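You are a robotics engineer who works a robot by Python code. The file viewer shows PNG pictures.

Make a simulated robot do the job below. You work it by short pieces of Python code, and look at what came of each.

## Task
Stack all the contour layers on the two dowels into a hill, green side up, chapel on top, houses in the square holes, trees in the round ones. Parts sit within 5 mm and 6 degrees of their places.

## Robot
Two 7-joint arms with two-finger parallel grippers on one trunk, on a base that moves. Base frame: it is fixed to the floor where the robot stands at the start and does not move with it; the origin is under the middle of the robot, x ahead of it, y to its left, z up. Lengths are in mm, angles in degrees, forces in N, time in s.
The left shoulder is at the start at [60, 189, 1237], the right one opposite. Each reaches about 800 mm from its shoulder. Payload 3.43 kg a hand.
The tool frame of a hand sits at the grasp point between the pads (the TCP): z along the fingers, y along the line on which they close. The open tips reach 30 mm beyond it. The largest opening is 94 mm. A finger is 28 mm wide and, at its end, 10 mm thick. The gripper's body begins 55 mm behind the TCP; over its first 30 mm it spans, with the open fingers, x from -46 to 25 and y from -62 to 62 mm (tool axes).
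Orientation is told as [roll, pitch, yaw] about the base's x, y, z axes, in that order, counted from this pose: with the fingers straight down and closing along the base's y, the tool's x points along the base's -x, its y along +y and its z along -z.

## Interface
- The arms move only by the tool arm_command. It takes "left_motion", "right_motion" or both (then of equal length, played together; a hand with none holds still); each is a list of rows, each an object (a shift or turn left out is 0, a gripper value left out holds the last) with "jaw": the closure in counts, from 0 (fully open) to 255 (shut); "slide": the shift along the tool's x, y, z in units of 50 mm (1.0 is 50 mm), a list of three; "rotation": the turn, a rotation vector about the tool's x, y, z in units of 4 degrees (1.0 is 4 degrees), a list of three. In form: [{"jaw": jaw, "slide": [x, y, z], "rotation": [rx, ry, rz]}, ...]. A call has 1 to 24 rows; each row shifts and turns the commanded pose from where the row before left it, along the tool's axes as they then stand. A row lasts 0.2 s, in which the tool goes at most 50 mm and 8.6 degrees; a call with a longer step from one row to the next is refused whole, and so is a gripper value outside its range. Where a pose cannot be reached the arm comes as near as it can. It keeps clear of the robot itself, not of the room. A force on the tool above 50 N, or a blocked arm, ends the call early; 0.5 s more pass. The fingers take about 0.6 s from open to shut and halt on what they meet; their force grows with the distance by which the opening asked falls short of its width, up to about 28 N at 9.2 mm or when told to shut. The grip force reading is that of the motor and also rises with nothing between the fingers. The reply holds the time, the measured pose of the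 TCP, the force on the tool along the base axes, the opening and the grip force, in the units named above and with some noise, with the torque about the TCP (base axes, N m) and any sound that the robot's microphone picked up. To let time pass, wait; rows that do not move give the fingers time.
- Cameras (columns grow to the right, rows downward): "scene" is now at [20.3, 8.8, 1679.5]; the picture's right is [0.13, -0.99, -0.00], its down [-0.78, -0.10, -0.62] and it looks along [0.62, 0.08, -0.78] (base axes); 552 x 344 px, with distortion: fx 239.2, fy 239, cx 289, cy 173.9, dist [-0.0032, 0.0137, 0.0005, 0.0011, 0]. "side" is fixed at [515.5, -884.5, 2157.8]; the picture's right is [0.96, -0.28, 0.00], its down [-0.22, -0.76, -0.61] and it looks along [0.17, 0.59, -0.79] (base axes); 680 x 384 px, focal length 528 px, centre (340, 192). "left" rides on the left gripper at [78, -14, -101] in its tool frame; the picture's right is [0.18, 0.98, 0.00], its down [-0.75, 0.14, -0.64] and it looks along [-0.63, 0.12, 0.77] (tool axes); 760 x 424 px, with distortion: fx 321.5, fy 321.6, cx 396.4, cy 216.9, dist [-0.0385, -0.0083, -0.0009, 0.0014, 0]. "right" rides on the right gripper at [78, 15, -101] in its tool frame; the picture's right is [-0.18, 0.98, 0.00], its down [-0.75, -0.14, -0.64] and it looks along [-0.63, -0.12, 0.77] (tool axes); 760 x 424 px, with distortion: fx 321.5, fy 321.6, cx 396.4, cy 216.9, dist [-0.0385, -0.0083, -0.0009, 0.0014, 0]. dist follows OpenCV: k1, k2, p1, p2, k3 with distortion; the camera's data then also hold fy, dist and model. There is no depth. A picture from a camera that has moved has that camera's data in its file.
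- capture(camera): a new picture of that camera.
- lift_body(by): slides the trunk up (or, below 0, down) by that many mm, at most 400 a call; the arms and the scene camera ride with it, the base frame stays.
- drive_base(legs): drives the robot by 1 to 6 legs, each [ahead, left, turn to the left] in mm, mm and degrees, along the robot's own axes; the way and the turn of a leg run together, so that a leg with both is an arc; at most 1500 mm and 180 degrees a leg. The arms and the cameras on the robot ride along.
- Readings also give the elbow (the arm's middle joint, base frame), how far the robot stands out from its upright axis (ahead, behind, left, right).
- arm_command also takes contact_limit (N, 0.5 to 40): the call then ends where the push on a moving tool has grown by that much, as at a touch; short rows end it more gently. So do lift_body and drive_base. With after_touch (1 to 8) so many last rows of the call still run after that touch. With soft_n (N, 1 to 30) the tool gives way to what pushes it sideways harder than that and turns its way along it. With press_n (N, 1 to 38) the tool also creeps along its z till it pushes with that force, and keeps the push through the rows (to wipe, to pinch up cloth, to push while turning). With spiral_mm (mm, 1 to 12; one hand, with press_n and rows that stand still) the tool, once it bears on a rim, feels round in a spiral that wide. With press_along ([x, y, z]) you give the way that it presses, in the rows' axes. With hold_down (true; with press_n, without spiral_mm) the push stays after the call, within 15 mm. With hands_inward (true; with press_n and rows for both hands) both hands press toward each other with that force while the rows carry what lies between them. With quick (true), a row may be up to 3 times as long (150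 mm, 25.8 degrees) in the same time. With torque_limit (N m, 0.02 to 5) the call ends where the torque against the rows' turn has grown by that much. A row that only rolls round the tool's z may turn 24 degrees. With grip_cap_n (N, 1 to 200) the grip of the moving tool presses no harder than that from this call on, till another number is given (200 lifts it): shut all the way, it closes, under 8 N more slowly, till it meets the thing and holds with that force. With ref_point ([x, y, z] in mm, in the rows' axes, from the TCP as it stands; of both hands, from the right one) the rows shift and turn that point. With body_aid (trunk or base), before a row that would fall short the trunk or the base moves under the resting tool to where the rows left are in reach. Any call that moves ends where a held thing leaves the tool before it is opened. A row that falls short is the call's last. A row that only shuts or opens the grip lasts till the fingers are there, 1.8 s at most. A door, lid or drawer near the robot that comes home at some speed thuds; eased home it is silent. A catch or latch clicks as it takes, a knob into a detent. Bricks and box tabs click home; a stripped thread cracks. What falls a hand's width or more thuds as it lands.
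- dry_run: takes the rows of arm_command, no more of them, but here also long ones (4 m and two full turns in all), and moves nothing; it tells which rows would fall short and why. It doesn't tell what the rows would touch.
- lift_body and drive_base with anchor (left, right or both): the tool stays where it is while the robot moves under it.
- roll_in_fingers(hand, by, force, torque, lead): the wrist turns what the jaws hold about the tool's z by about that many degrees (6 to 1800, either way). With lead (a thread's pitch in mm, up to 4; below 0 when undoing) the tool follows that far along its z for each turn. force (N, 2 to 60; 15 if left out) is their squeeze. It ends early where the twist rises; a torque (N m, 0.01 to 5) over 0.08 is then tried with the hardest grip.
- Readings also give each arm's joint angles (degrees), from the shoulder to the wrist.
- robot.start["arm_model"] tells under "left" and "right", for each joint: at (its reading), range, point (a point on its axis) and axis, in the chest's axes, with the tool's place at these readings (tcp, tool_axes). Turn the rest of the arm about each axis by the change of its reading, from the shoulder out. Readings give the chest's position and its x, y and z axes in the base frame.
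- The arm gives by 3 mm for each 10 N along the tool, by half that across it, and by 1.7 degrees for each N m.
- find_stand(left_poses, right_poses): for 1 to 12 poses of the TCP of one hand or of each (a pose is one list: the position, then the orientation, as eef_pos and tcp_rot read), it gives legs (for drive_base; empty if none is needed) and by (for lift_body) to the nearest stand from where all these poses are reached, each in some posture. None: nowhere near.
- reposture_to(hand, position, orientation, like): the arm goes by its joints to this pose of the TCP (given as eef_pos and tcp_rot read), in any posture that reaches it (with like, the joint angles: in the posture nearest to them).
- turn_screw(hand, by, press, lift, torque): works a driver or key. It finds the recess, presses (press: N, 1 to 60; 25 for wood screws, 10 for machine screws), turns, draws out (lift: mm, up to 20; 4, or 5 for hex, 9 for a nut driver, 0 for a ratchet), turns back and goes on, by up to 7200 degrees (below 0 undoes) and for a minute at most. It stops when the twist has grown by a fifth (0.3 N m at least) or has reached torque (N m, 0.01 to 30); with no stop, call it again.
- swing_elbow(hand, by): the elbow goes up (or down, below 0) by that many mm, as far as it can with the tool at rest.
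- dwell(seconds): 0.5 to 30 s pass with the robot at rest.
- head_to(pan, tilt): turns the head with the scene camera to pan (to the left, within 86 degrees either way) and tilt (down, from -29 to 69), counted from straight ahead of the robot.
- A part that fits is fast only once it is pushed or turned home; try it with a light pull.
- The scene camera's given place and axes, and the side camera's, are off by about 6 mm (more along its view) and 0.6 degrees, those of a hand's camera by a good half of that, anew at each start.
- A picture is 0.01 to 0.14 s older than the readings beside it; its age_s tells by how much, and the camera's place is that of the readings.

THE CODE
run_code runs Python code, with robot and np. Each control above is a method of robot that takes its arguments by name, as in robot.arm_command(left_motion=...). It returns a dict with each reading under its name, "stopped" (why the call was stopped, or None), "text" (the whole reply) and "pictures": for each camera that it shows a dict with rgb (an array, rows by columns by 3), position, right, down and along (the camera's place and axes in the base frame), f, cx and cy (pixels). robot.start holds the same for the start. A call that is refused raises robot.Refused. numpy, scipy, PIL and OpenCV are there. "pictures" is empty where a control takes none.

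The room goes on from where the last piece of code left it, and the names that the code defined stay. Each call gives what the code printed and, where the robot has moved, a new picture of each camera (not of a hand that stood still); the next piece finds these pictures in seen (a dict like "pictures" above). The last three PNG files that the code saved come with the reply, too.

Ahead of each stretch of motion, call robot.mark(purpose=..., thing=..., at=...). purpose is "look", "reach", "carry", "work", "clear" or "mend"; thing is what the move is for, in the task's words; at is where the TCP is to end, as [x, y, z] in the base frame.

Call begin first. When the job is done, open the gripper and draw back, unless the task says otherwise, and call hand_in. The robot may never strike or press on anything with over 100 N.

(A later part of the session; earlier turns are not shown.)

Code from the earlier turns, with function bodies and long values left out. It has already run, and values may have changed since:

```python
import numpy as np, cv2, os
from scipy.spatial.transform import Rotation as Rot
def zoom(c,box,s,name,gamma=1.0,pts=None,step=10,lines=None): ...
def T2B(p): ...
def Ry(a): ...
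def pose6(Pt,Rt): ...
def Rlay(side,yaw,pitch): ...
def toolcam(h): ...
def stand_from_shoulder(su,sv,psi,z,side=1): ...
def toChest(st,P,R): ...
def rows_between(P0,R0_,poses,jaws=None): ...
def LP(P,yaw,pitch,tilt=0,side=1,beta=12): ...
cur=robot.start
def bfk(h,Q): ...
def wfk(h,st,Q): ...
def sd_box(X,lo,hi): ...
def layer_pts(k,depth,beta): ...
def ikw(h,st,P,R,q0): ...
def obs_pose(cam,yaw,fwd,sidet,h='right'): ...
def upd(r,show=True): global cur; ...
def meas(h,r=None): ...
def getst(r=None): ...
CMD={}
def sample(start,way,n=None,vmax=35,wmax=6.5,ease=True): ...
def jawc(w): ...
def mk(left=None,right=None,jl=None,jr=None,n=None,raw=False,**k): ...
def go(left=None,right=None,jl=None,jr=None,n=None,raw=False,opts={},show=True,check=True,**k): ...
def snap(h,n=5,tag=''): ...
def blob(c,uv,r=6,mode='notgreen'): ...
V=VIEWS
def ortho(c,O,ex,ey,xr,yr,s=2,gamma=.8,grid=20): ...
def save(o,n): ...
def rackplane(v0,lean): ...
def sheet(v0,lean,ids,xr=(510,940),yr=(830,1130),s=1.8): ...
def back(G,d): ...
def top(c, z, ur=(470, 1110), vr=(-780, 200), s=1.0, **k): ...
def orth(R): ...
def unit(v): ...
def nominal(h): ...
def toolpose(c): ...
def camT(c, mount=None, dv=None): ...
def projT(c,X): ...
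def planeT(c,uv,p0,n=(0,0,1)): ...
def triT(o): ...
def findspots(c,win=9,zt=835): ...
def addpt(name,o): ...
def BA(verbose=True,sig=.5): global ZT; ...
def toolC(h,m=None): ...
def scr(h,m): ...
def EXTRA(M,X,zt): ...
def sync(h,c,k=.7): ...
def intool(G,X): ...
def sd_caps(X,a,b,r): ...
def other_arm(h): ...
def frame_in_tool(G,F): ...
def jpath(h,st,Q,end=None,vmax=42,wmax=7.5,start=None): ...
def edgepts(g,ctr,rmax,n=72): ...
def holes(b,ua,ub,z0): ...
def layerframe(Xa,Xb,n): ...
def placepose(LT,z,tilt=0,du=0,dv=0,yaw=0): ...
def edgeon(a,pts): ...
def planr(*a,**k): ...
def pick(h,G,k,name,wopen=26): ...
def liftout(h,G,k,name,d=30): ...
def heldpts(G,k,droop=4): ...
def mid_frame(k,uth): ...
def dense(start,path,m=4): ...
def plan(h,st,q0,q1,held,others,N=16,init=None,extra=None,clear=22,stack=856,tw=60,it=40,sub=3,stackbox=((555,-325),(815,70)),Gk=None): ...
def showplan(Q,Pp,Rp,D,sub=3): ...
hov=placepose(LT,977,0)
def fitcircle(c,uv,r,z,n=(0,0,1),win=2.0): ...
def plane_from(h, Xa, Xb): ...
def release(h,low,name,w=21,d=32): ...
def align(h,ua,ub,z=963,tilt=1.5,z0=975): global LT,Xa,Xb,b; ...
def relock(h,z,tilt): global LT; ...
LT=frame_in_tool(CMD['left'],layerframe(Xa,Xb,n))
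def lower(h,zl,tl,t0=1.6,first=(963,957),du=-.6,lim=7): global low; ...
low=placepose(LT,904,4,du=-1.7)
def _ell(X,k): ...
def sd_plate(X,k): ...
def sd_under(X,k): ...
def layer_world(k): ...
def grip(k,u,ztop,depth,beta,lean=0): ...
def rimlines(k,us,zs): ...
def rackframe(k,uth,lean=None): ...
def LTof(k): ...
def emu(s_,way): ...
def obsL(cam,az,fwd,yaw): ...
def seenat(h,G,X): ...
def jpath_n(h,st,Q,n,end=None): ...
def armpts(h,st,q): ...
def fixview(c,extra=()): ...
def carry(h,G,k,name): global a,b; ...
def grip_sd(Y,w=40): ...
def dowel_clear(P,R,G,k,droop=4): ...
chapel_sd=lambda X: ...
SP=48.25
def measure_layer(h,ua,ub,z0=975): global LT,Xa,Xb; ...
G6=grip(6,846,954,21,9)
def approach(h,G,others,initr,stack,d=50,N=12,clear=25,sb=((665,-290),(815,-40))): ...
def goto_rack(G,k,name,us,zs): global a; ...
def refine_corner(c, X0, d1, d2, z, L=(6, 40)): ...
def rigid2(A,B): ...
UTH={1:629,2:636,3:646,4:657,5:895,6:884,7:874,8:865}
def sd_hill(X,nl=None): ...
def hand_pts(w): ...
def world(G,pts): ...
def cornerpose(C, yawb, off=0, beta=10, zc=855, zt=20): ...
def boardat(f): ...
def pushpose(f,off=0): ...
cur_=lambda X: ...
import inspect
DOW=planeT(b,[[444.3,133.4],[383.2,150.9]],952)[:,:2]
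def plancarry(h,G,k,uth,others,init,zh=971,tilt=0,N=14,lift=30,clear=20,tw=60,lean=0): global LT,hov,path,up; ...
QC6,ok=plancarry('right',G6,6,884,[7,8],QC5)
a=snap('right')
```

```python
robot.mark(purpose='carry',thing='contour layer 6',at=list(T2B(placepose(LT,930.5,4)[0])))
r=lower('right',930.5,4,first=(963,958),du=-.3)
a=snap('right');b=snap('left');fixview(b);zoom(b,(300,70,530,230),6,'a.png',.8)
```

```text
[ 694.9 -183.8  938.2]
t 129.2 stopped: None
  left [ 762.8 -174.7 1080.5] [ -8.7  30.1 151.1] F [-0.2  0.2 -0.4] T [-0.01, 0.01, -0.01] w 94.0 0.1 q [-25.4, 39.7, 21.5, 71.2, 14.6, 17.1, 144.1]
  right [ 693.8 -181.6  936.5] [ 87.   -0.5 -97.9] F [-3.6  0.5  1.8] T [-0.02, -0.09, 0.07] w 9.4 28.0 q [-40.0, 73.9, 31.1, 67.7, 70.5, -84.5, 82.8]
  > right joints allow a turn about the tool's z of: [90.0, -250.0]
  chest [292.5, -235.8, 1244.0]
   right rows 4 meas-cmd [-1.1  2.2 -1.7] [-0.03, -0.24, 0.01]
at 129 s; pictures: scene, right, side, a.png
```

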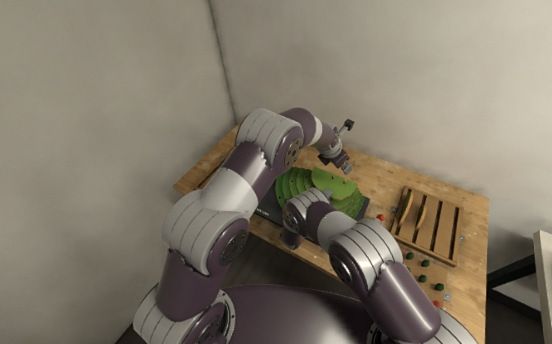

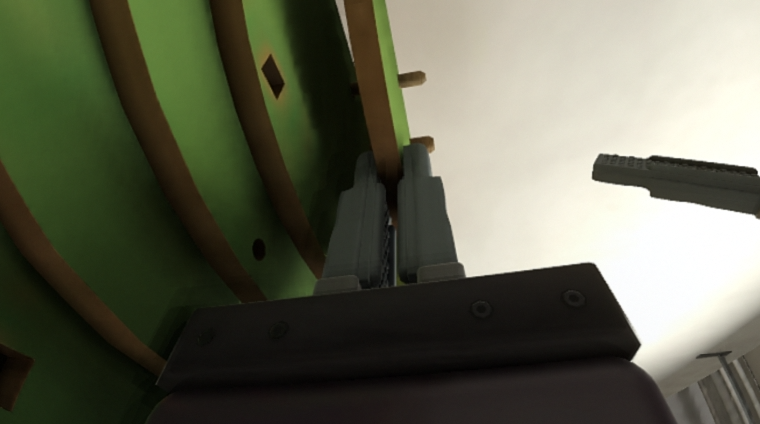

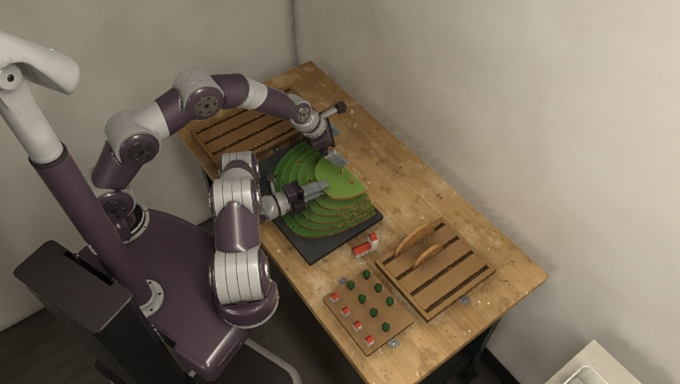

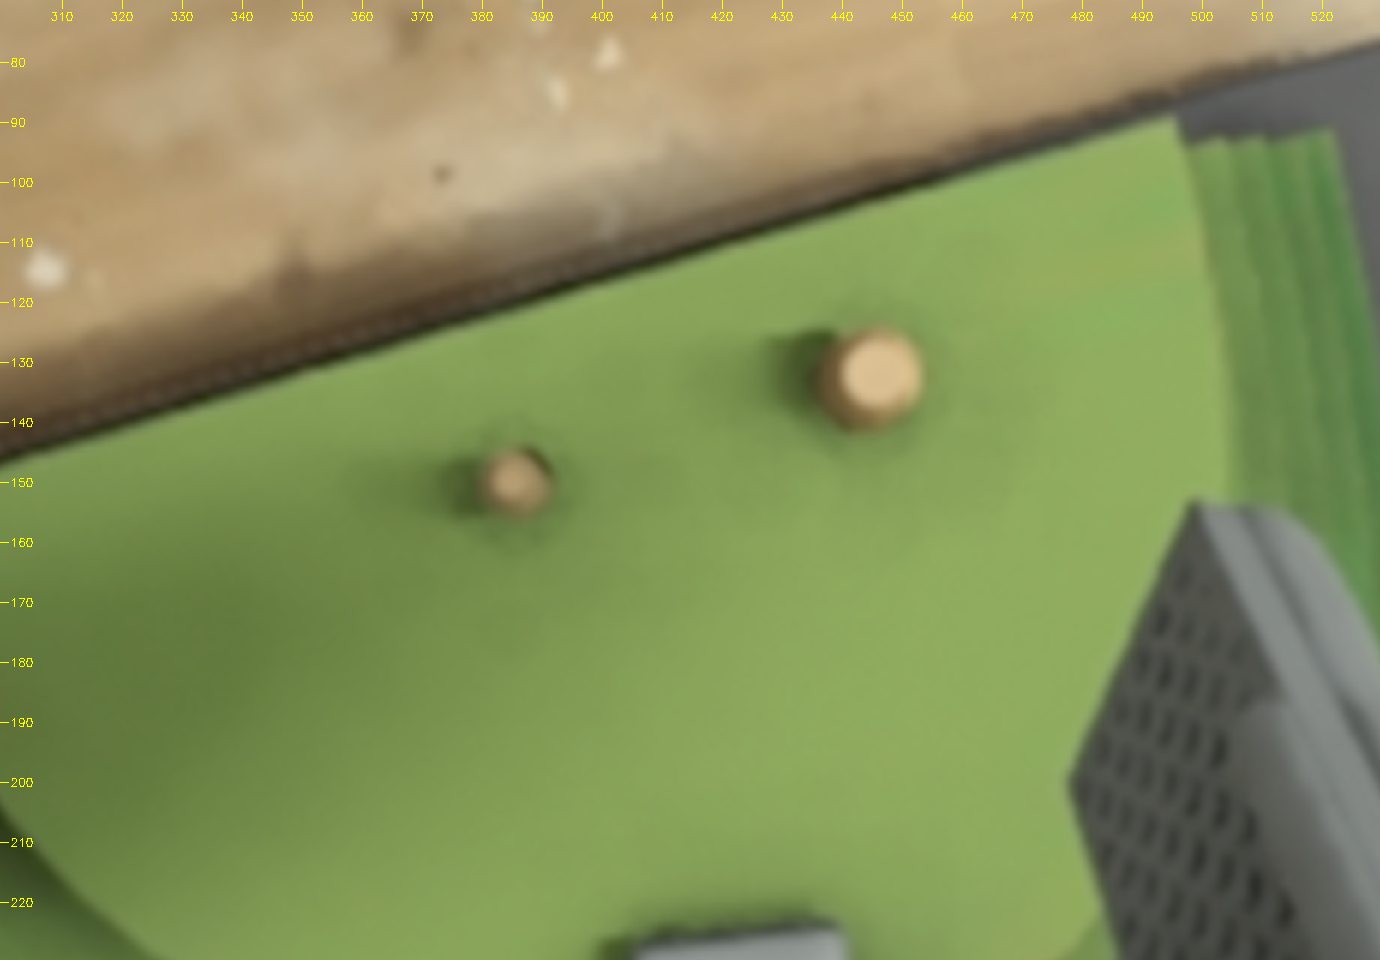

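```python
print([sd_hill(world(back(low,d),hand_pts(22))).min().round(1) for d in (0,10,20,33)])
r=release('right',low,'contour layer 6',w=22,d=33)
a=snap('right');b=snap('left');fixview(b);zoom(b,(300,70,530,230),6,'a.png',.8)
```

```text
[np.float64(4.5), np.float64(5.0), np.float64(5.6), np.float64(11.3)]
t 130.8 stopped: None
  left [ 763.5 -174.7 1080.1] [ -8.8  30.  151.1] F [0.2 0.9 0.6] T [-0.04, 0.01, 0.0] w 94.0 0.1 q [-25.4, 39.7, 21.5, 71.2, 14.6, 17.1, 144.1]
  right [ 663.3 -177.5  940.8] [ 86.8  -0.4 -98. ] F [-0.3 -0.3  0.6] T [0.03, 0.01, -0.02] w 22.4 0.0 q [-44.8, 72.3, 32.7, 69.6, 75.1, -85.5, 84.4]
  > right joints allow a turn about the tool's z of: [90.0, -260.0]
  chest [293.3, -236.7, 1243.8]
   right rows 4 meas-cmd [1.  1.8 0.7] [0.09, -0.06, -0.09]
at 131 s; pictures: scene, right, side, a.png
```

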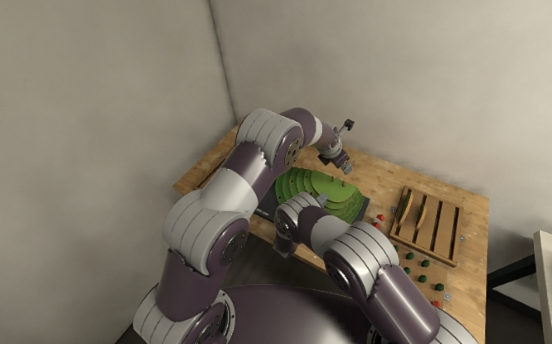

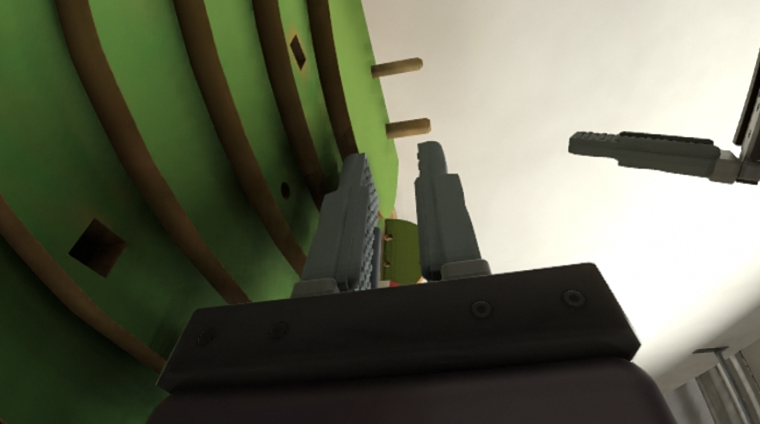

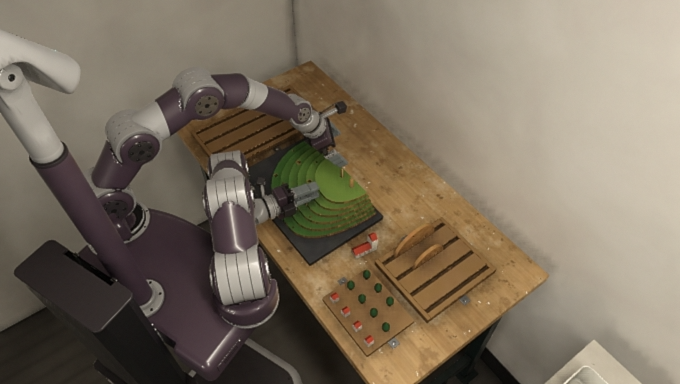

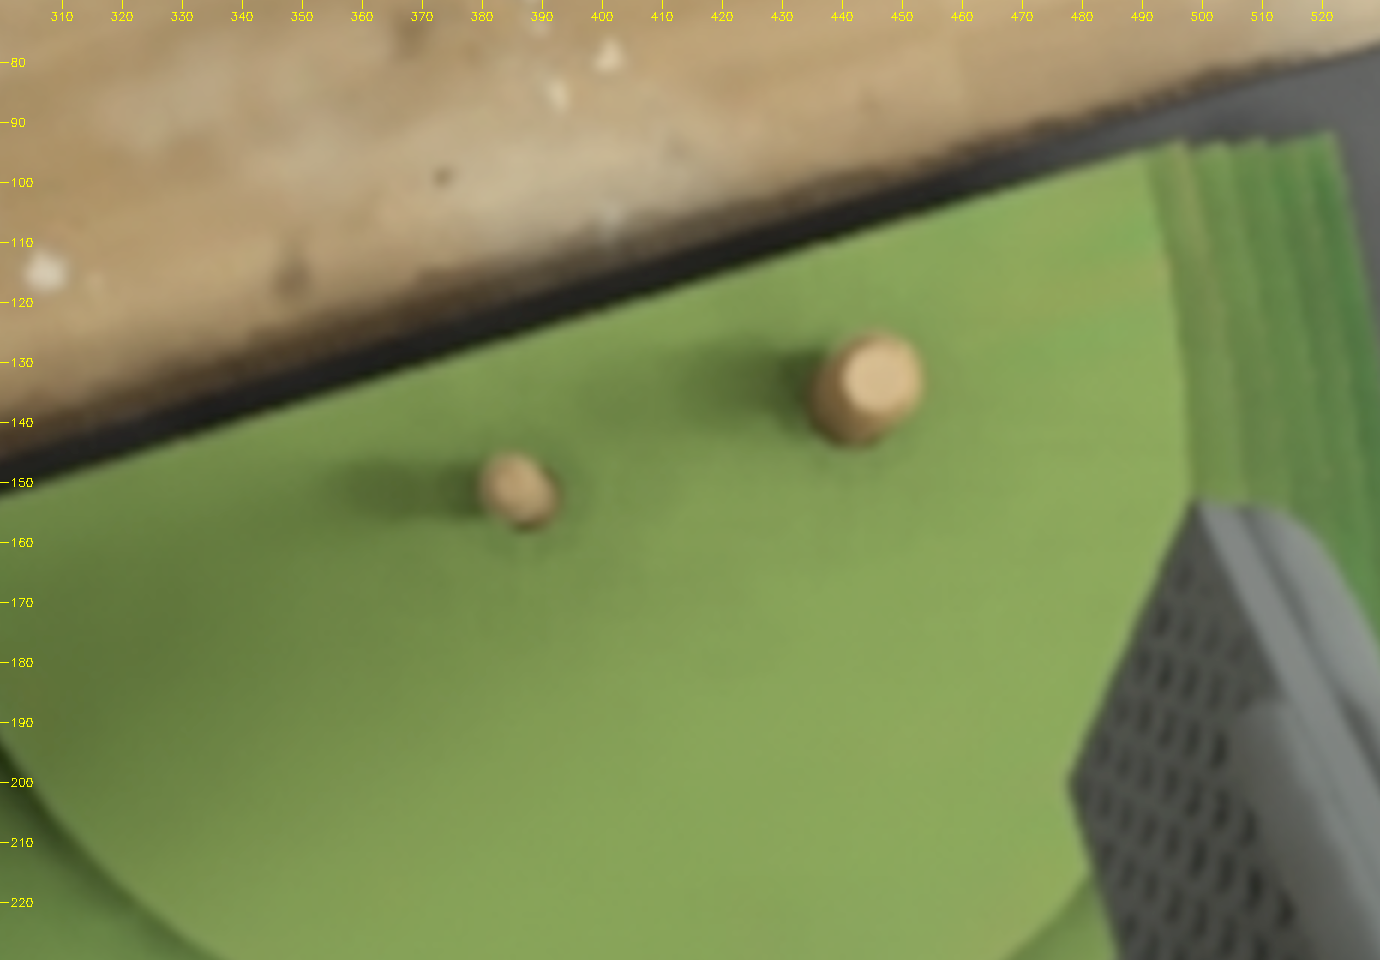

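```python
NL=6
def verify(h,start,path,w=30,others=()):
    P_,R_=dense(start,path);hp=hand_pts(w);oa=other_arm('right' if h=='left' else 'left')
    X=np.array([world((p_,r_),hp) for p_,r_ in zip(P_,R_)])
    dh=sd_hill(X).min(1);out=dict(hill=dh.min(),chapel=chapel_sd(X).min(),arm=oa(X).min(),table=X[...,2].min()-864)
    for k in others: out['L%d'%k]=sd_plate(X,k).min()
    print({k:round(float(v),1) for k,v in out.items()},'hill along',dh[::max(1,len(dh)//14)].round(0).tolist())
    return out,dh
def approach(h,G,others,initr,d=50,N=12,clear=25,w=30):
    st=getst();oa=other_arm('right' if h=='left' else 'left')
    qa,e=ikw(h,st,*CMD[h],cur[h+'_joint angles']);qb,e2=ikw(h,st,*back(G,d),initr[-1]);print(e,e2)
    Q,Pp,Rp,D=planr(h,st,qa,qb,hand_pts(w)[:15]+0*0,others,N,initr,extra=[oa,chapel_sd,lambda X:sd_hill(X)-3],stack=858,clear=clear,tw=0)
    path=jpath(h,st,Q,back(G,d));out,dh=verify(h,CMD[h],path,w,others)
    t=robot.dry_run(**{h+'_motion':rows_between(*CMD[h],path+[G])})['text'];print(len(path),t,[p[0].round(0).tolist() for p in path[:4]])
    return path,('every' in t and dh.min()>=dh[0]-.5 and min(v for k,v in out.items() if k!='hill')>12)
G7=grip(7,843,929.5,19,5);print(G7[0])
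q7,e=ikw('right',getst(),*back(G7,50),QC6[0]);print(q7.round(0),e)
ini=QC6[::-1].copy();ini[-1]=q7
s=np.linspace(0,1,len(ini))[:,None];ini=QC6[::-1]+(q7-QC6[0])*s
path,ok=approach('right',G7,[7,8],ini);print(ok)
```

```text
[ 842.  -461.3  940.5]
[20. 56.  8. 72. -0. 38.  2.] 0.061321740772362986
0.01183045764161339 0.061321740772362986
[-45.  72.  33.  70.  75. -85.  85.] [ 662. -179.  940.] [ 99. -14.  -6.] [  6.   0. 100.] 13 10
[-34.  55.  37.  89.  55. -73.  78.] [ 692. -213.  961.] [ 95.   1. -30.] [29. 24. 93.] 24 10
[-18.  46.  36. 100.  32. -59.  66.] [ 723. -255.  964.] [ 84.  11. -53.] [42. 48. 77.] 26 10
[ -3.  41.  31. 102.  13. -40.  53.] [ 753. -304.  964.] [ 68.  16. -71.] [43. 70. 57.] 25 8
[  7.  42.  25.  97.   1. -15.  39.] [ 784. -355.  967.] [ 50.  12. -85.] [35. 88. 33.] 46 9
[14. 47. 17. 87. -0. 12. 21.] [ 813. -407.  976.] [ 30.   4. -95.] [21. 97. 11.] 39 0
[20. 56.  8. 72. -0. 38.  2.] [ 838. -461.  990.] [   9.    0. -100.] [ -0. 100.   0.] 28 0
cost 495
11 s
{'hill': 5.1, 'chapel': 24.4, 'arm': 27.2, 'table': 30.0, 'L7': 24.2, 'L8': 66.0} hill along [7.0, 6.0, 7.0, 9.0, 9.0, 8.0, 15.0, 28.0, 36.0, 50.0, 67.0, 87.0, 106.0, 127.0, 142.0]
18 every row is in reach [[669.0, -185.0, 946.0], [677.0, -195.0, 954.0], [687.0, -207.0, 959.0], [698.0, -220.0, 962.0]]
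False
at 131 s; pictures: scene, side
```

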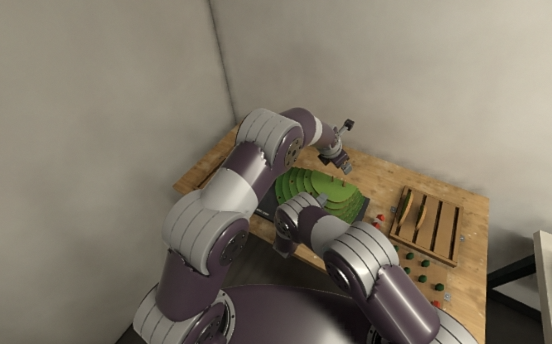

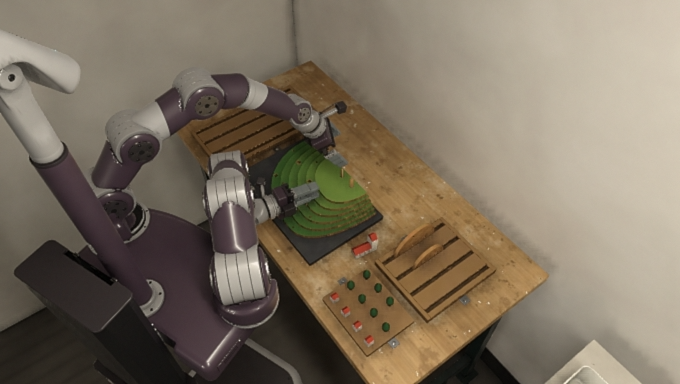

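```python
def approach(h,G,others,initr,d=50,N=12,clear=22,w=32,extra=()):
    global QA
    st=getst();oa=other_arm('right' if h=='left' else 'left')
    qa,e=ikw(h,st,*CMD[h],cur[h+'_joint angles']);qb,e2=ikw(h,st,*back(G,d),initr[-1]);print(e,e2)
    QA,Pp,Rp,D=planr(h,st,qa,qb,hand_pts(w)[:45],others,N,initr,extra=[oa,chapel_sd,lambda X:sd_hill(X)-3]+list(extra),stack=858,clear=clear,tw=0)
    path=jpath(h,st,QA,back(G,d));out,dh=verify(h,CMD[h],path,w,others)
    t=robot.dry_run(**{h+'_motion':rows_between(*CMD[h],path+[G])})['text'];print(len(path),t,[p[0].round(0).tolist() for p in path[:4]])
    return path,('every' in t and dh.min()>=dh[0]-.5 and min(v for k,v in out.items() if k!='hill')>12)
path,ok=approach('right',G7,[7,8],ini);print(ok)
```

```text
0.01183045764161339 0.061321740772362986
[-45.  72.  33.  70.  75. -85.  85.] [ 662. -179.  940.] [ 99. -14.  -6.] [  6.   0. 100.] 4 10
[-38.  55.  38.  91.  59. -78.  76.] [ 673. -212.  974.] [ 97.  -1. -24.] [23. 29. 93.] 21 10
[-23.  44.  38. 102.  39. -65.  63.] [ 704. -250.  983.] [ 88.   9. -46.] [35. 52. 78.] 27 8
[ -7.  39.  33. 105.  18. -46.  50.] [ 740. -295.  981.] [ 74.  15. -66.] [37. 72. 58.] 29 8
[  6.  39.  26. 101.   3. -21.  37.] [ 776. -347.  979.] [ 55.  14. -82.] [30. 89. 35.] 40 9
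[14. 45. 18. 89. -0.  9. 20.] [ 809. -403.  982.] [ 33.   5. -94.] [18. 98. 11.] 29 0
[20. 56.  8. 72. -0. 38.  2.] [ 838. -461.  990.] [   9.    0. -100.] [ -0. 100.   0.] 28 0
cost 559
11 s
{'hill': 6.3, 'chapel': 35.3, 'arm': 26.7, 'table': 30.0, 'L7': 27.2, 'L8': 65.5} hill along [6.0, 14.0, 21.0, 25.0, 27.0, 27.0, 31.0, 40.0, 48.0, 55.0, 71.0, 89.0, 109.0, 126.0, 142.0]
18 every row is in reach [[663.0, -185.0, 949.0], [664.0, -196.0, 963.0], [670.0, -208.0, 972.0], [678.0, -220.0, 978.0]]
True
at 131 s; pictures: scene, side
```

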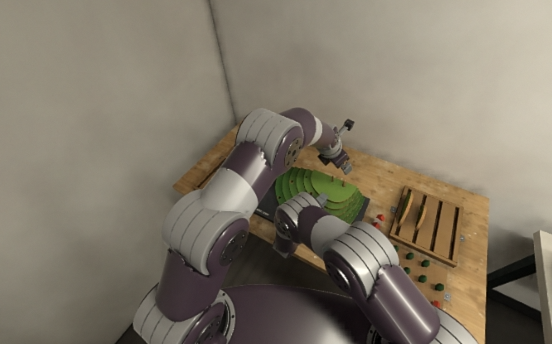

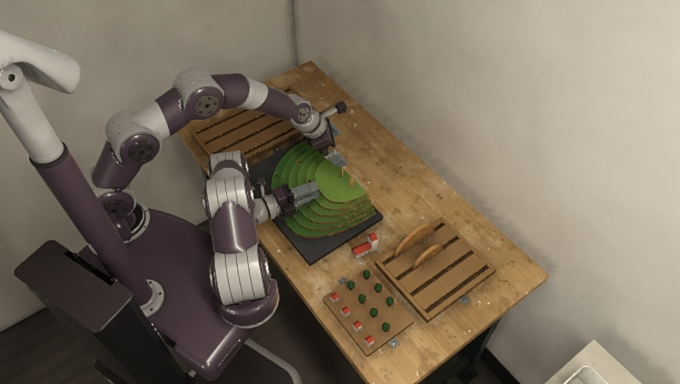

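```python
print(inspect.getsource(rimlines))
goto_rack(G7,7,'contour layer 7',[820,843,866],[900,915])
```

```text
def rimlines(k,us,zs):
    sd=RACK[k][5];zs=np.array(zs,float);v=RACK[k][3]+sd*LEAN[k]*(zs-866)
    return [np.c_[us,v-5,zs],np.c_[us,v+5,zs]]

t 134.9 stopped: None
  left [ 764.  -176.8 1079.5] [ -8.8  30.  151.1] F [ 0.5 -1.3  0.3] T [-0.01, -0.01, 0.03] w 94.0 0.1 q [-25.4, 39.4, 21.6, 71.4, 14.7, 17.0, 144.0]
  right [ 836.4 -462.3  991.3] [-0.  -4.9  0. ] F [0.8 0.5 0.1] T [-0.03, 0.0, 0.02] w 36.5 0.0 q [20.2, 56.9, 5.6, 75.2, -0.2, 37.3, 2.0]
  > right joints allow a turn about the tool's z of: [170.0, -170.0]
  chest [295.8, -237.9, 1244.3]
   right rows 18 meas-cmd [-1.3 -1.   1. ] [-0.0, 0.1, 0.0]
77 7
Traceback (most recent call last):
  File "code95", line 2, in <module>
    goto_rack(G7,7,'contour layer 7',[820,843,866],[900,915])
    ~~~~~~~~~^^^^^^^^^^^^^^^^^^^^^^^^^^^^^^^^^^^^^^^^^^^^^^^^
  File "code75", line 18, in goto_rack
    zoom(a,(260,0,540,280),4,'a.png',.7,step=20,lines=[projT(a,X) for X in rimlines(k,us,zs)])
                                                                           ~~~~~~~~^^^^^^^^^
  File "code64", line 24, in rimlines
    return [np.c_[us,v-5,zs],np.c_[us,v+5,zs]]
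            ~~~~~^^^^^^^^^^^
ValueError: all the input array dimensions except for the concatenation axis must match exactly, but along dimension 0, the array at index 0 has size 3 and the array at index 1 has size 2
at 135 s; pictures: scene, right, side
```

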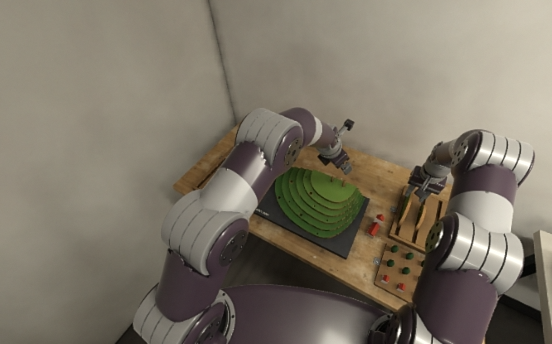

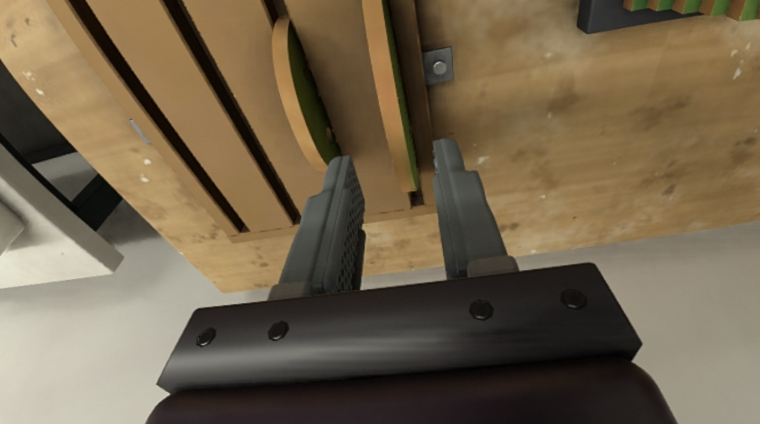

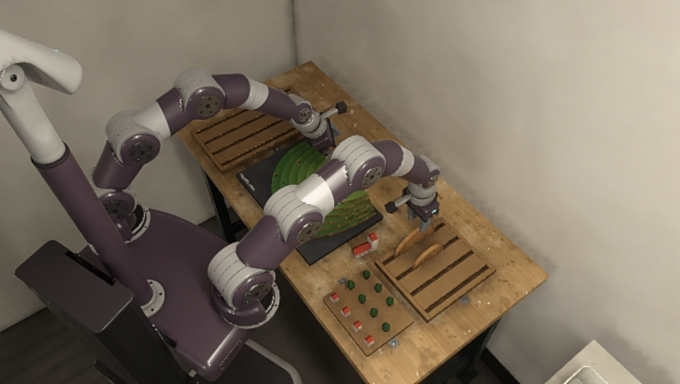

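```python
def rimz(k,us):
    zz=np.arange(868,1000,.25);out=[]
    for u in us:
        d,_=_ell(np.stack([0*zz+u,0*zz,zz],-1),k);out.append(zz[np.argmin(np.abs(d))])
    return out
us=np.arange(790,905,8);print(np.array(rimz(7,us)))
us8=np.arange(800,890,8);print(np.array(rimz(8,us8)))
zoom(a,(260,0,540,280),4,'a.png',.7,step=20,lines=[projT(a,X) for X in rimlines(7,us,rimz(7,us))+rimlines(8,us8,rimz(8,us8))]);print(CMD['right'][0])
```

```text
[908.2 915.  920.  923.8 926.5 928.2 929.5 930.  930.  929.5 927.8 924.5 919.2 911.2 898.8]
[885.2 892.8 897.5 900.2 902.  902.5 902.5 901.5 899.  894.8 887.8 875. ]
[ 837.  -462.   990.6]
at 135 s; pictures: a.png
```

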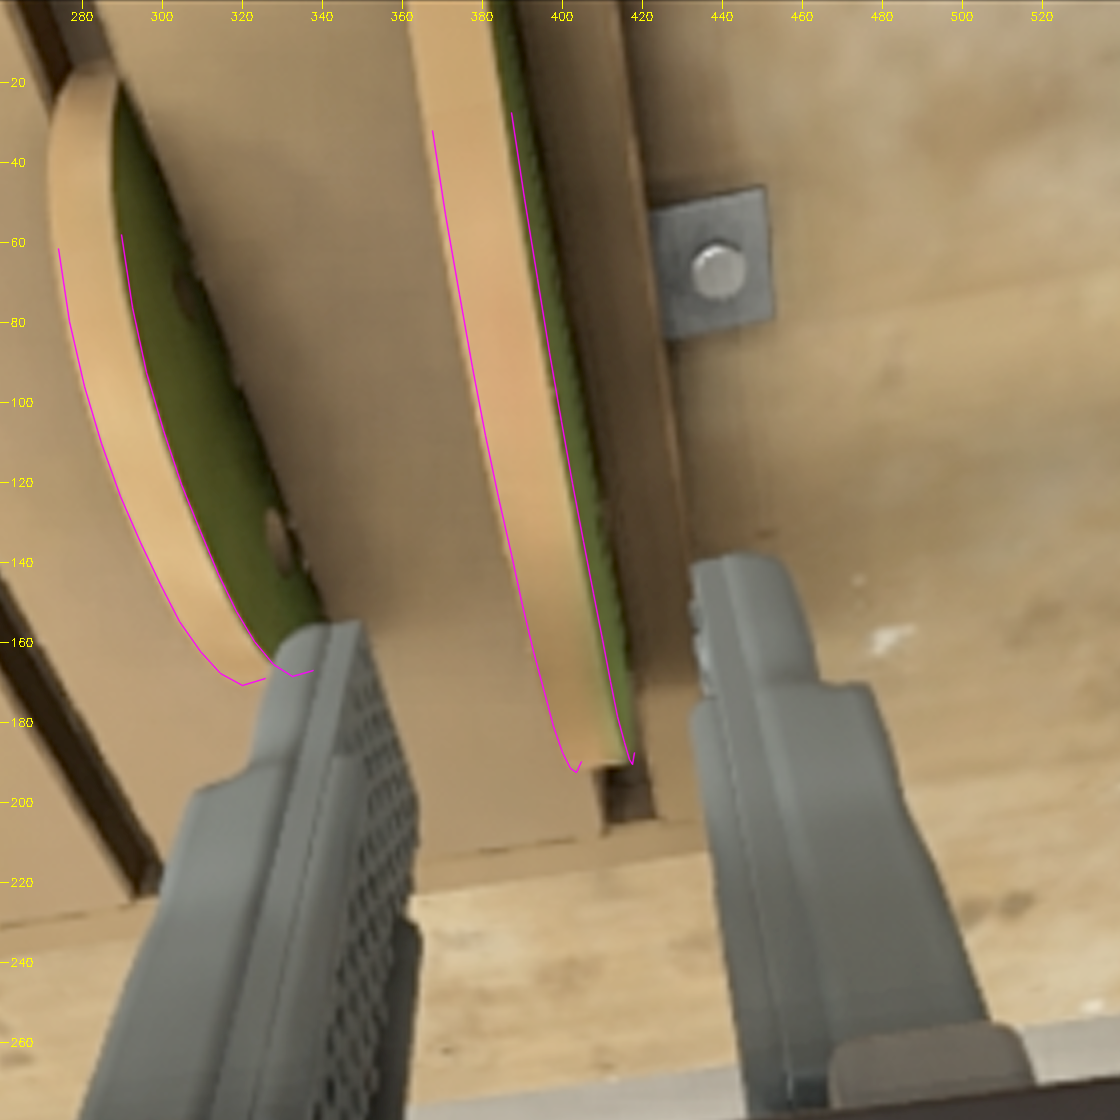

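```python
def lowest(G,k,tilt,w=22,cl=4.5):
    p,R=rackframe(k,UTH[k],0);L=frame_in_tool(G,(p+R[:,0]*SP/2-[0,0,.5],R));L[0][1]=0
    for z in np.arange(960,920,-.5):
        pp=placepose(L,z,tilt)
        if sd_hill(world(pp,hand_pts(w)),k-1).min()<cl: return z+.5,pp[0].round(0).tolist()
for dep in (13,16,19):
    print(7,dep,[lowest(grip(7,843,929.5,dep,5),7,t) for t in (3,4,5)])
for dep in (10,13,16):
    print(8,dep,[lowest(grip(8,841,902.5,dep,2),8,t) for t in (3,4,5,6)])
```

```text
7 13 [(np.float64(944.5), [711.0, -189.0, 948.0]), (np.float64(943.0), [711.0, -189.0, 948.0]), (np.float64(941.5), [711.0, -189.0, 948.0])]
7 16 [(np.float64(944.5), [714.0, -189.0, 948.0]), (np.float64(943.0), [714.0, -189.0, 948.0]), (np.float64(942.0), [714.0, -189.0, 948.0])]
7 19 [(np.float64(944.5), [717.0, -190.0, 948.0]), (np.float64(943.5), [717.0, -190.0, 948.0]), (np.float64(942.0), [717.0, -190.0, 948.0])]
8 10 [(np.float64(955.5), [735.0, -197.0, 958.0]), (np.float64(954.5), [735.0, -197.0, 958.0]), (np.float64(953.5), [735.0, -197.0, 958.0]), (np.float64(952.5), [735.0, -197.0, 958.0])]
8 13 [(np.float64(955.5), [738.0, -197.0, 958.0]), (np.float64(955.0), [738.0, -197.0, 958.0]), (np.float64(954.0), [738.0, -197.0, 958.0]), (np.float64(953.0), [738.0, -197.0, 958.0])]
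8 16 [(np.float64(956.0), [741.0, -197.0, 958.0]), (np.float64(955.0), [741.0, -197.0, 958.0]), (np.float64(954.0), [741.0, -197.0, 958.0]), (np.float64(953.5), [741.0, -197.0, 958.0])]
at 135 s; pictures: none, as the robot has not moved
```

```python
G7=grip(7,843,929.7,17,5)
ini=QC6+(q7-QC6[0])*np.linspace(1,0,len(QC6))[:,None]
QC7,ok=plancarry('right',G7,7,874,[8],ini,N=12);print(ok,hov[0])
```

```text
0.0019769918294383015 0.009687481577222603
[20. 61.  5. 72. -0. 37.  2.] [ 842. -461.  973.] [   9.    0. -100.] [ -0. 100.  -0.] 18 1
[19. 42. 12. 90. -1. 22. 23.] [ 808. -450. 1027.] [ 23.   1. -97.] [32. 94.  8.] 20 8
[ 14.  29.  21. 104.  -0.   2.  46.] [ 775. -412. 1048.] [ 41.   6. -91.] [55. 78. 30.] 29 8
[  6.  23.  31. 112.   5. -25.  64.] [ 750. -361. 1049.] [ 63.  15. -76.] [58. 56. 59.] 29 10
[ -8.  27.  41. 110.  20. -55.  75.] [ 733. -308. 1037.] [ 83.  15. -54.] [47. 33. 82.] 20 10
[-24.  42.  45.  94.  41. -75.  83.] [ 723. -253. 1006.] [ 96.   7. -28.] [26. 16. 95.] 20 9
[-36.  65.  42.  66.  62. -86.  83.] [ 715. -190.  971.] [100.  -7.   0.] [ -0.  -0. 100.] 19 10
cost 640
8 s
19 dowel 13.1 hand-hill 23.8 every row is in reach
True [ 714.9 -189.6  971. ]
at 135 s; pictures: scene, side
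```

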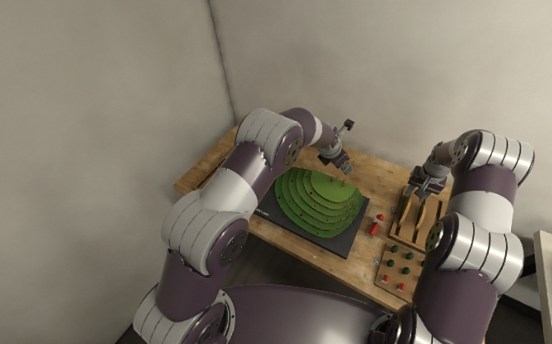

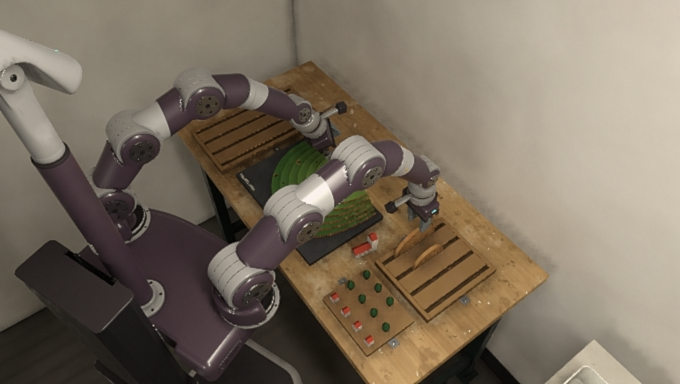

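```python
r=pick('right',G7,7,'contour layer 7')
wd=cur['right_gripper_opening'] if 'right_gripper_opening' in cur else None
print([k for k in cur.keys() if k.startswith('right')])
```

```text
t 136.8 stopped: None
  left [ 764.2 -176.9 1079.4] [ -8.8  30.  151.1] F [-0.4  0.3  0.1] T [-0.03, -0.02, -0.03] w 94.0 0.0 q [-25.4, 39.5, 21.6, 71.4, 14.7, 17.0, 144.0]
  right [ 842.3 -462.4  942.7] [-0.1 -5.1 -0.1] F [-0.1 -0.3  0.4] T [0.0, 0.01, -0.03] w 9.1 28.1 q [20.1, 63.9, 6.4, 70.1, -0.5, 34.4, 2.3]
  > right joints allow a turn about the tool's z of: [170.0, -170.0]
  chest [295.9, -237.8, 1244.3]
   right rows 6 meas-cmd [ 0.4 -1.1  0. ] [-0.1, -0.1, -0.11]
['right_eef_pos', 'right_tcp_rot', 'right_force', 'right_mean force', 'right_wrist_torque', 'right_grip_width', 'right_finger_force', 'right_joint angles', 'right_elbow', "right joints allow a turn about the tool's z of"]
at 137 s; pictures: scene, right, side
```

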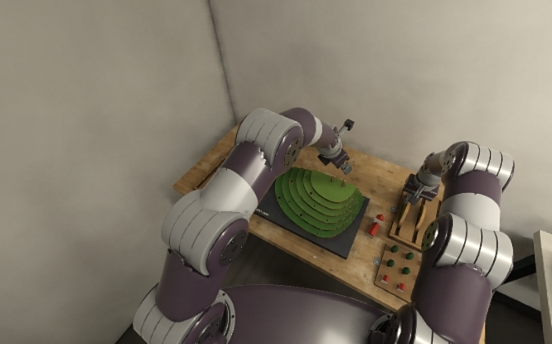

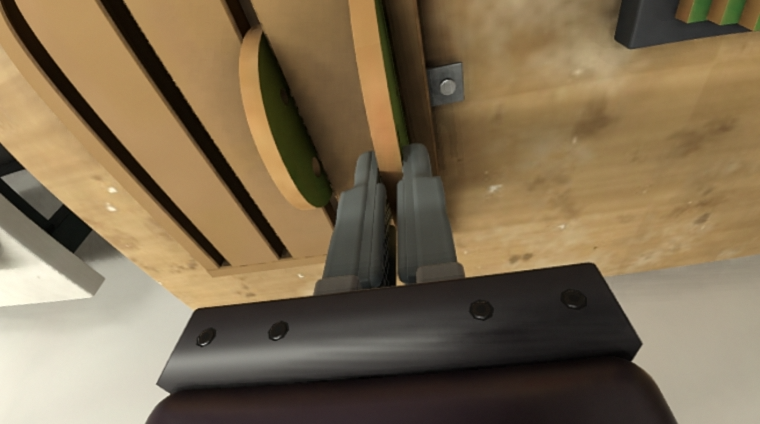

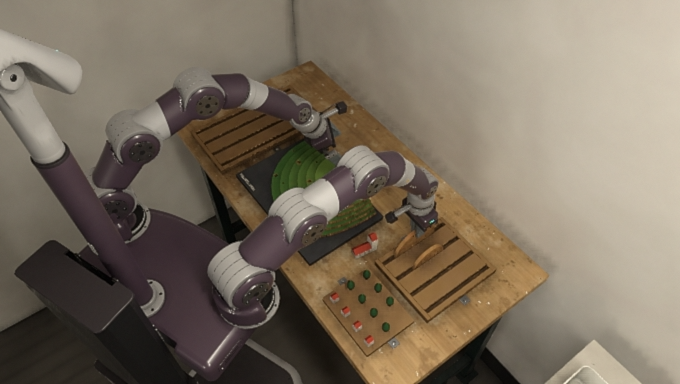

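```python
carry('right',G7,7,'contour layer 7')
```

```text
t 137.9 stopped: None
  left [ 764.  -176.9 1079.4] [ -8.8  30.  151.1] F [ 0.6 -0.1  0.7] T [0.01, 0.01, 0.0] w 94.0 0.0 q [-25.4, 39.5, 21.6, 71.4, 14.7, 17.0, 144.0]
  right [ 843.1 -461.1  971.1] [-0.1 -5.1 -0.1] F [ 0.5  0.5 -0.1] T [-0.03, -0.02, 0.02] w 9.1 27.5 q [20.1, 60.1, 6.0, 72.0, -0.5, 36.7, 2.4]
  > right joints allow a turn about the tool's z of: [170.0, -170.0]
  chest [295.8, -237.9, 1244.3]
   right rows 4 meas-cmd [ 1.2  0.2 -1.6] [-0.1, -0.1, -0.11]
t 142.3 stopped: None
  left [ 762.3 -175.8 1079.3] [ -8.8  30.1 151.2] F [-1.1 -0.4 -0.9] T [0.02, -0.01, -0.01] w 94.0 0.0 q [-25.4, 39.1, 21.2, 71.5, 14.1, 17.7, 144.6]
  right [ 716.5 -187.9  970.3] [ 90.1  -0.2 -94.5] F [-1.   0.8  0. ] T [-0.01, 0.01, 0.01] w 8.8 27.6 q [-35.8, 66.2, 35.7, 71.5, 62.4, -87.1, 84.0]
  > right joints allow a turn about the tool's z of: [90.0, -260.0]
  chest [293.4, -236.0, 1237.5]
   right rows 19 meas-cmd [ 1.5  1.7 -0.7] [-0.21, -0.08, -0.27]
78 79 9
at 142 s; pictures: scene, right, side, a.png
```

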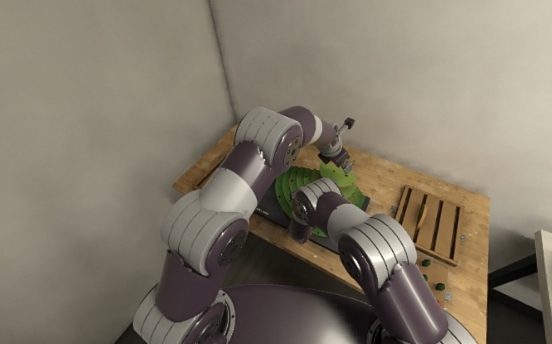

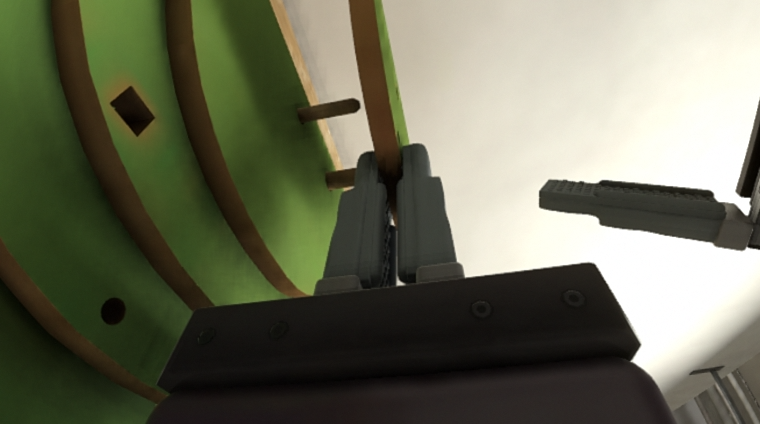

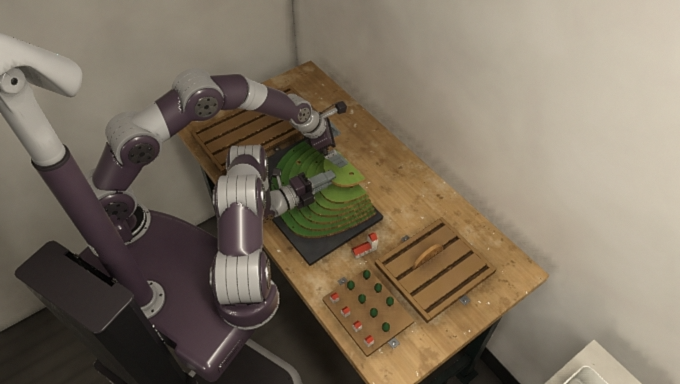

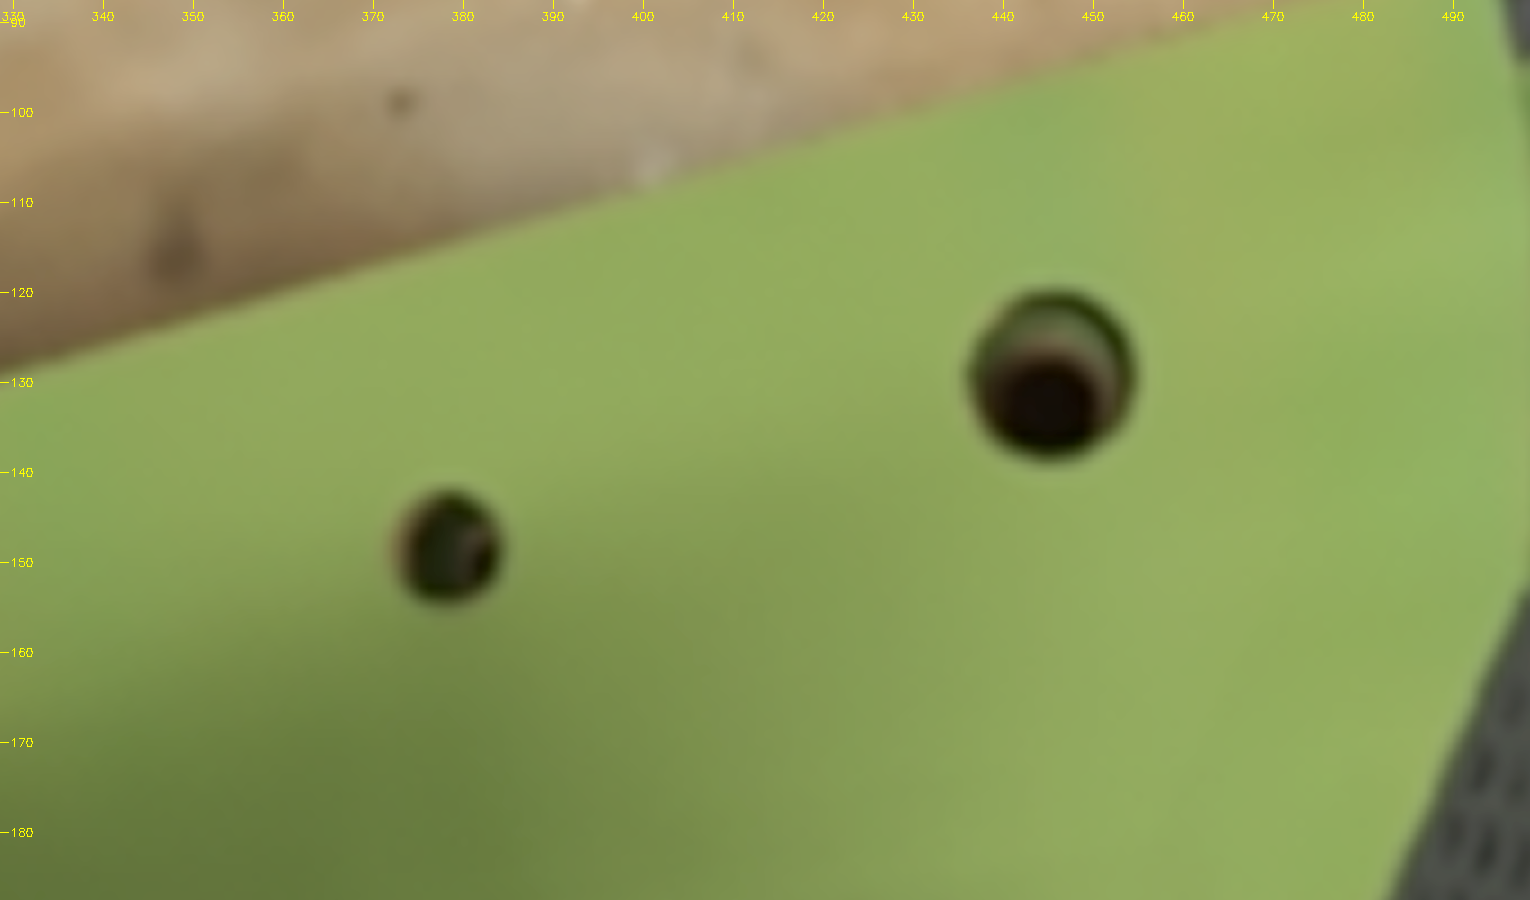

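```python
measure_layer('right',(445.5,129.2),(378.2,148.5));print(DOW,planeT(V[76],[[445.7,132.9],[384.8,150.5]],952))
for z,t in((971,0),(957,1.6),(942,4.5),(941,4.5),(940,5)):
    p=placepose(LT,z,t,du=-.3);print(z,t,p[0].round(1),(p[0]-CMD['right'][0]).round(1),np.round(Rot.from_matrix(p[1]@CMD['right'][1].T).as_rotvec(degrees=True),2),'hand-hill',sd_hill(world(p,hand_pts(10))).min().round(1),sd_hill(world(p,hand_pts(18))).min().round(1))
```

```text
holes [790.93, -218.48, 974.15] [790.47, -170.23, 974.15] dia 12.7 8.44 fit 0.07 0.08
z by tool 975.4
n [  2.2   0.  100. ]
[[ 790.4 -220.6]
 [ 789.9 -172.4]] [[ 790.2 -220.5  952. ]
 [ 789.6 -172.5  952. ]]
971 0 [ 714.2 -192.   971.2] [-0.8 -2.5  0.2] [ 0.  -1.3  0.2] hand-hill 22.7 22.7
957 1.6 [ 714.2 -192.   959.3] [ -0.7  -2.5 -11.7] [-0.   0.3  0.2] hand-hill 14.1 14.1
942 4.5 [ 714.4 -192.   948.1] [ -0.5  -2.5 -22.9] [-0.1  3.2  0.2] hand-hill 5.7 5.7
941 4.5 [ 714.4 -192.   947.1] [ -0.5  -2.5 -23.9] [-0.1  3.2  0.2] hand-hill 4.7 4.7
940 5 [ 714.5 -192.   946.8] [ -0.4  -2.5 -24.2] [-0.1  3.7  0.2] hand-hill 4.8 4.8
at 142 s; pictures: none, as the robot has not moved
```

```python
def lower(h,zl,tl,t0=1.6,first=(963,958),du=-.3,lim=7):
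    global low
    low=placepose(LT,zl,tl,du=du);zs=list(first)+[(951+zl)/2+2,zl]
    w=[placepose(LT,z,t0+(tl-t0)*max(0,957-z)/(957-zl),du=du*max(0,946-z)/max(946-zl,1)) for z in zs];print(low[0])
    robot.mark(purpose='carry',thing='contour layer %d'%(NL+1),at=list(T2B(low[0])))
    return go(raw=True,opts=dict(contact_limit=lim),**{h:w})
r=lower('right',941,5,t0=2)
a=snap('right');b=snap('left');fixview(b);zoom(b,(300,70,530,230),6,'a.png',.8)
```

```text
[ 714.5 -192.   947.8]
t 143.7 stopped: None
  left [ 762.4 -175.6 1079.3] [ -8.8  30.1 151.2] F [0.3 0.2 0. ] T [-0.04, 0.01, -0.01] w 94.0 0.1 q [-25.4, 39.1, 21.2, 71.5, 14.1, 17.7, 144.6]
  right [ 715.9 -189.6  945.6] [ 86.4  -0.4 -94.1] F [-0.6 -0.6  0.3] T [-0.01, 0.0, 0.05] w 8.8 28.3 q [-35.5, 68.3, 35.5, 70.2, 62.2, -83.5, 84.3]
  > right joints allow a turn about the tool's z of: [90.0, -260.0]
  chest [293.2, -236.0, 1237.4]
   right rows 4 meas-cmd [ 1.4  2.5 -2.2] [-0.09, -0.12, -0.1]
at 144 s; pictures: scene, right, side, a.png
```

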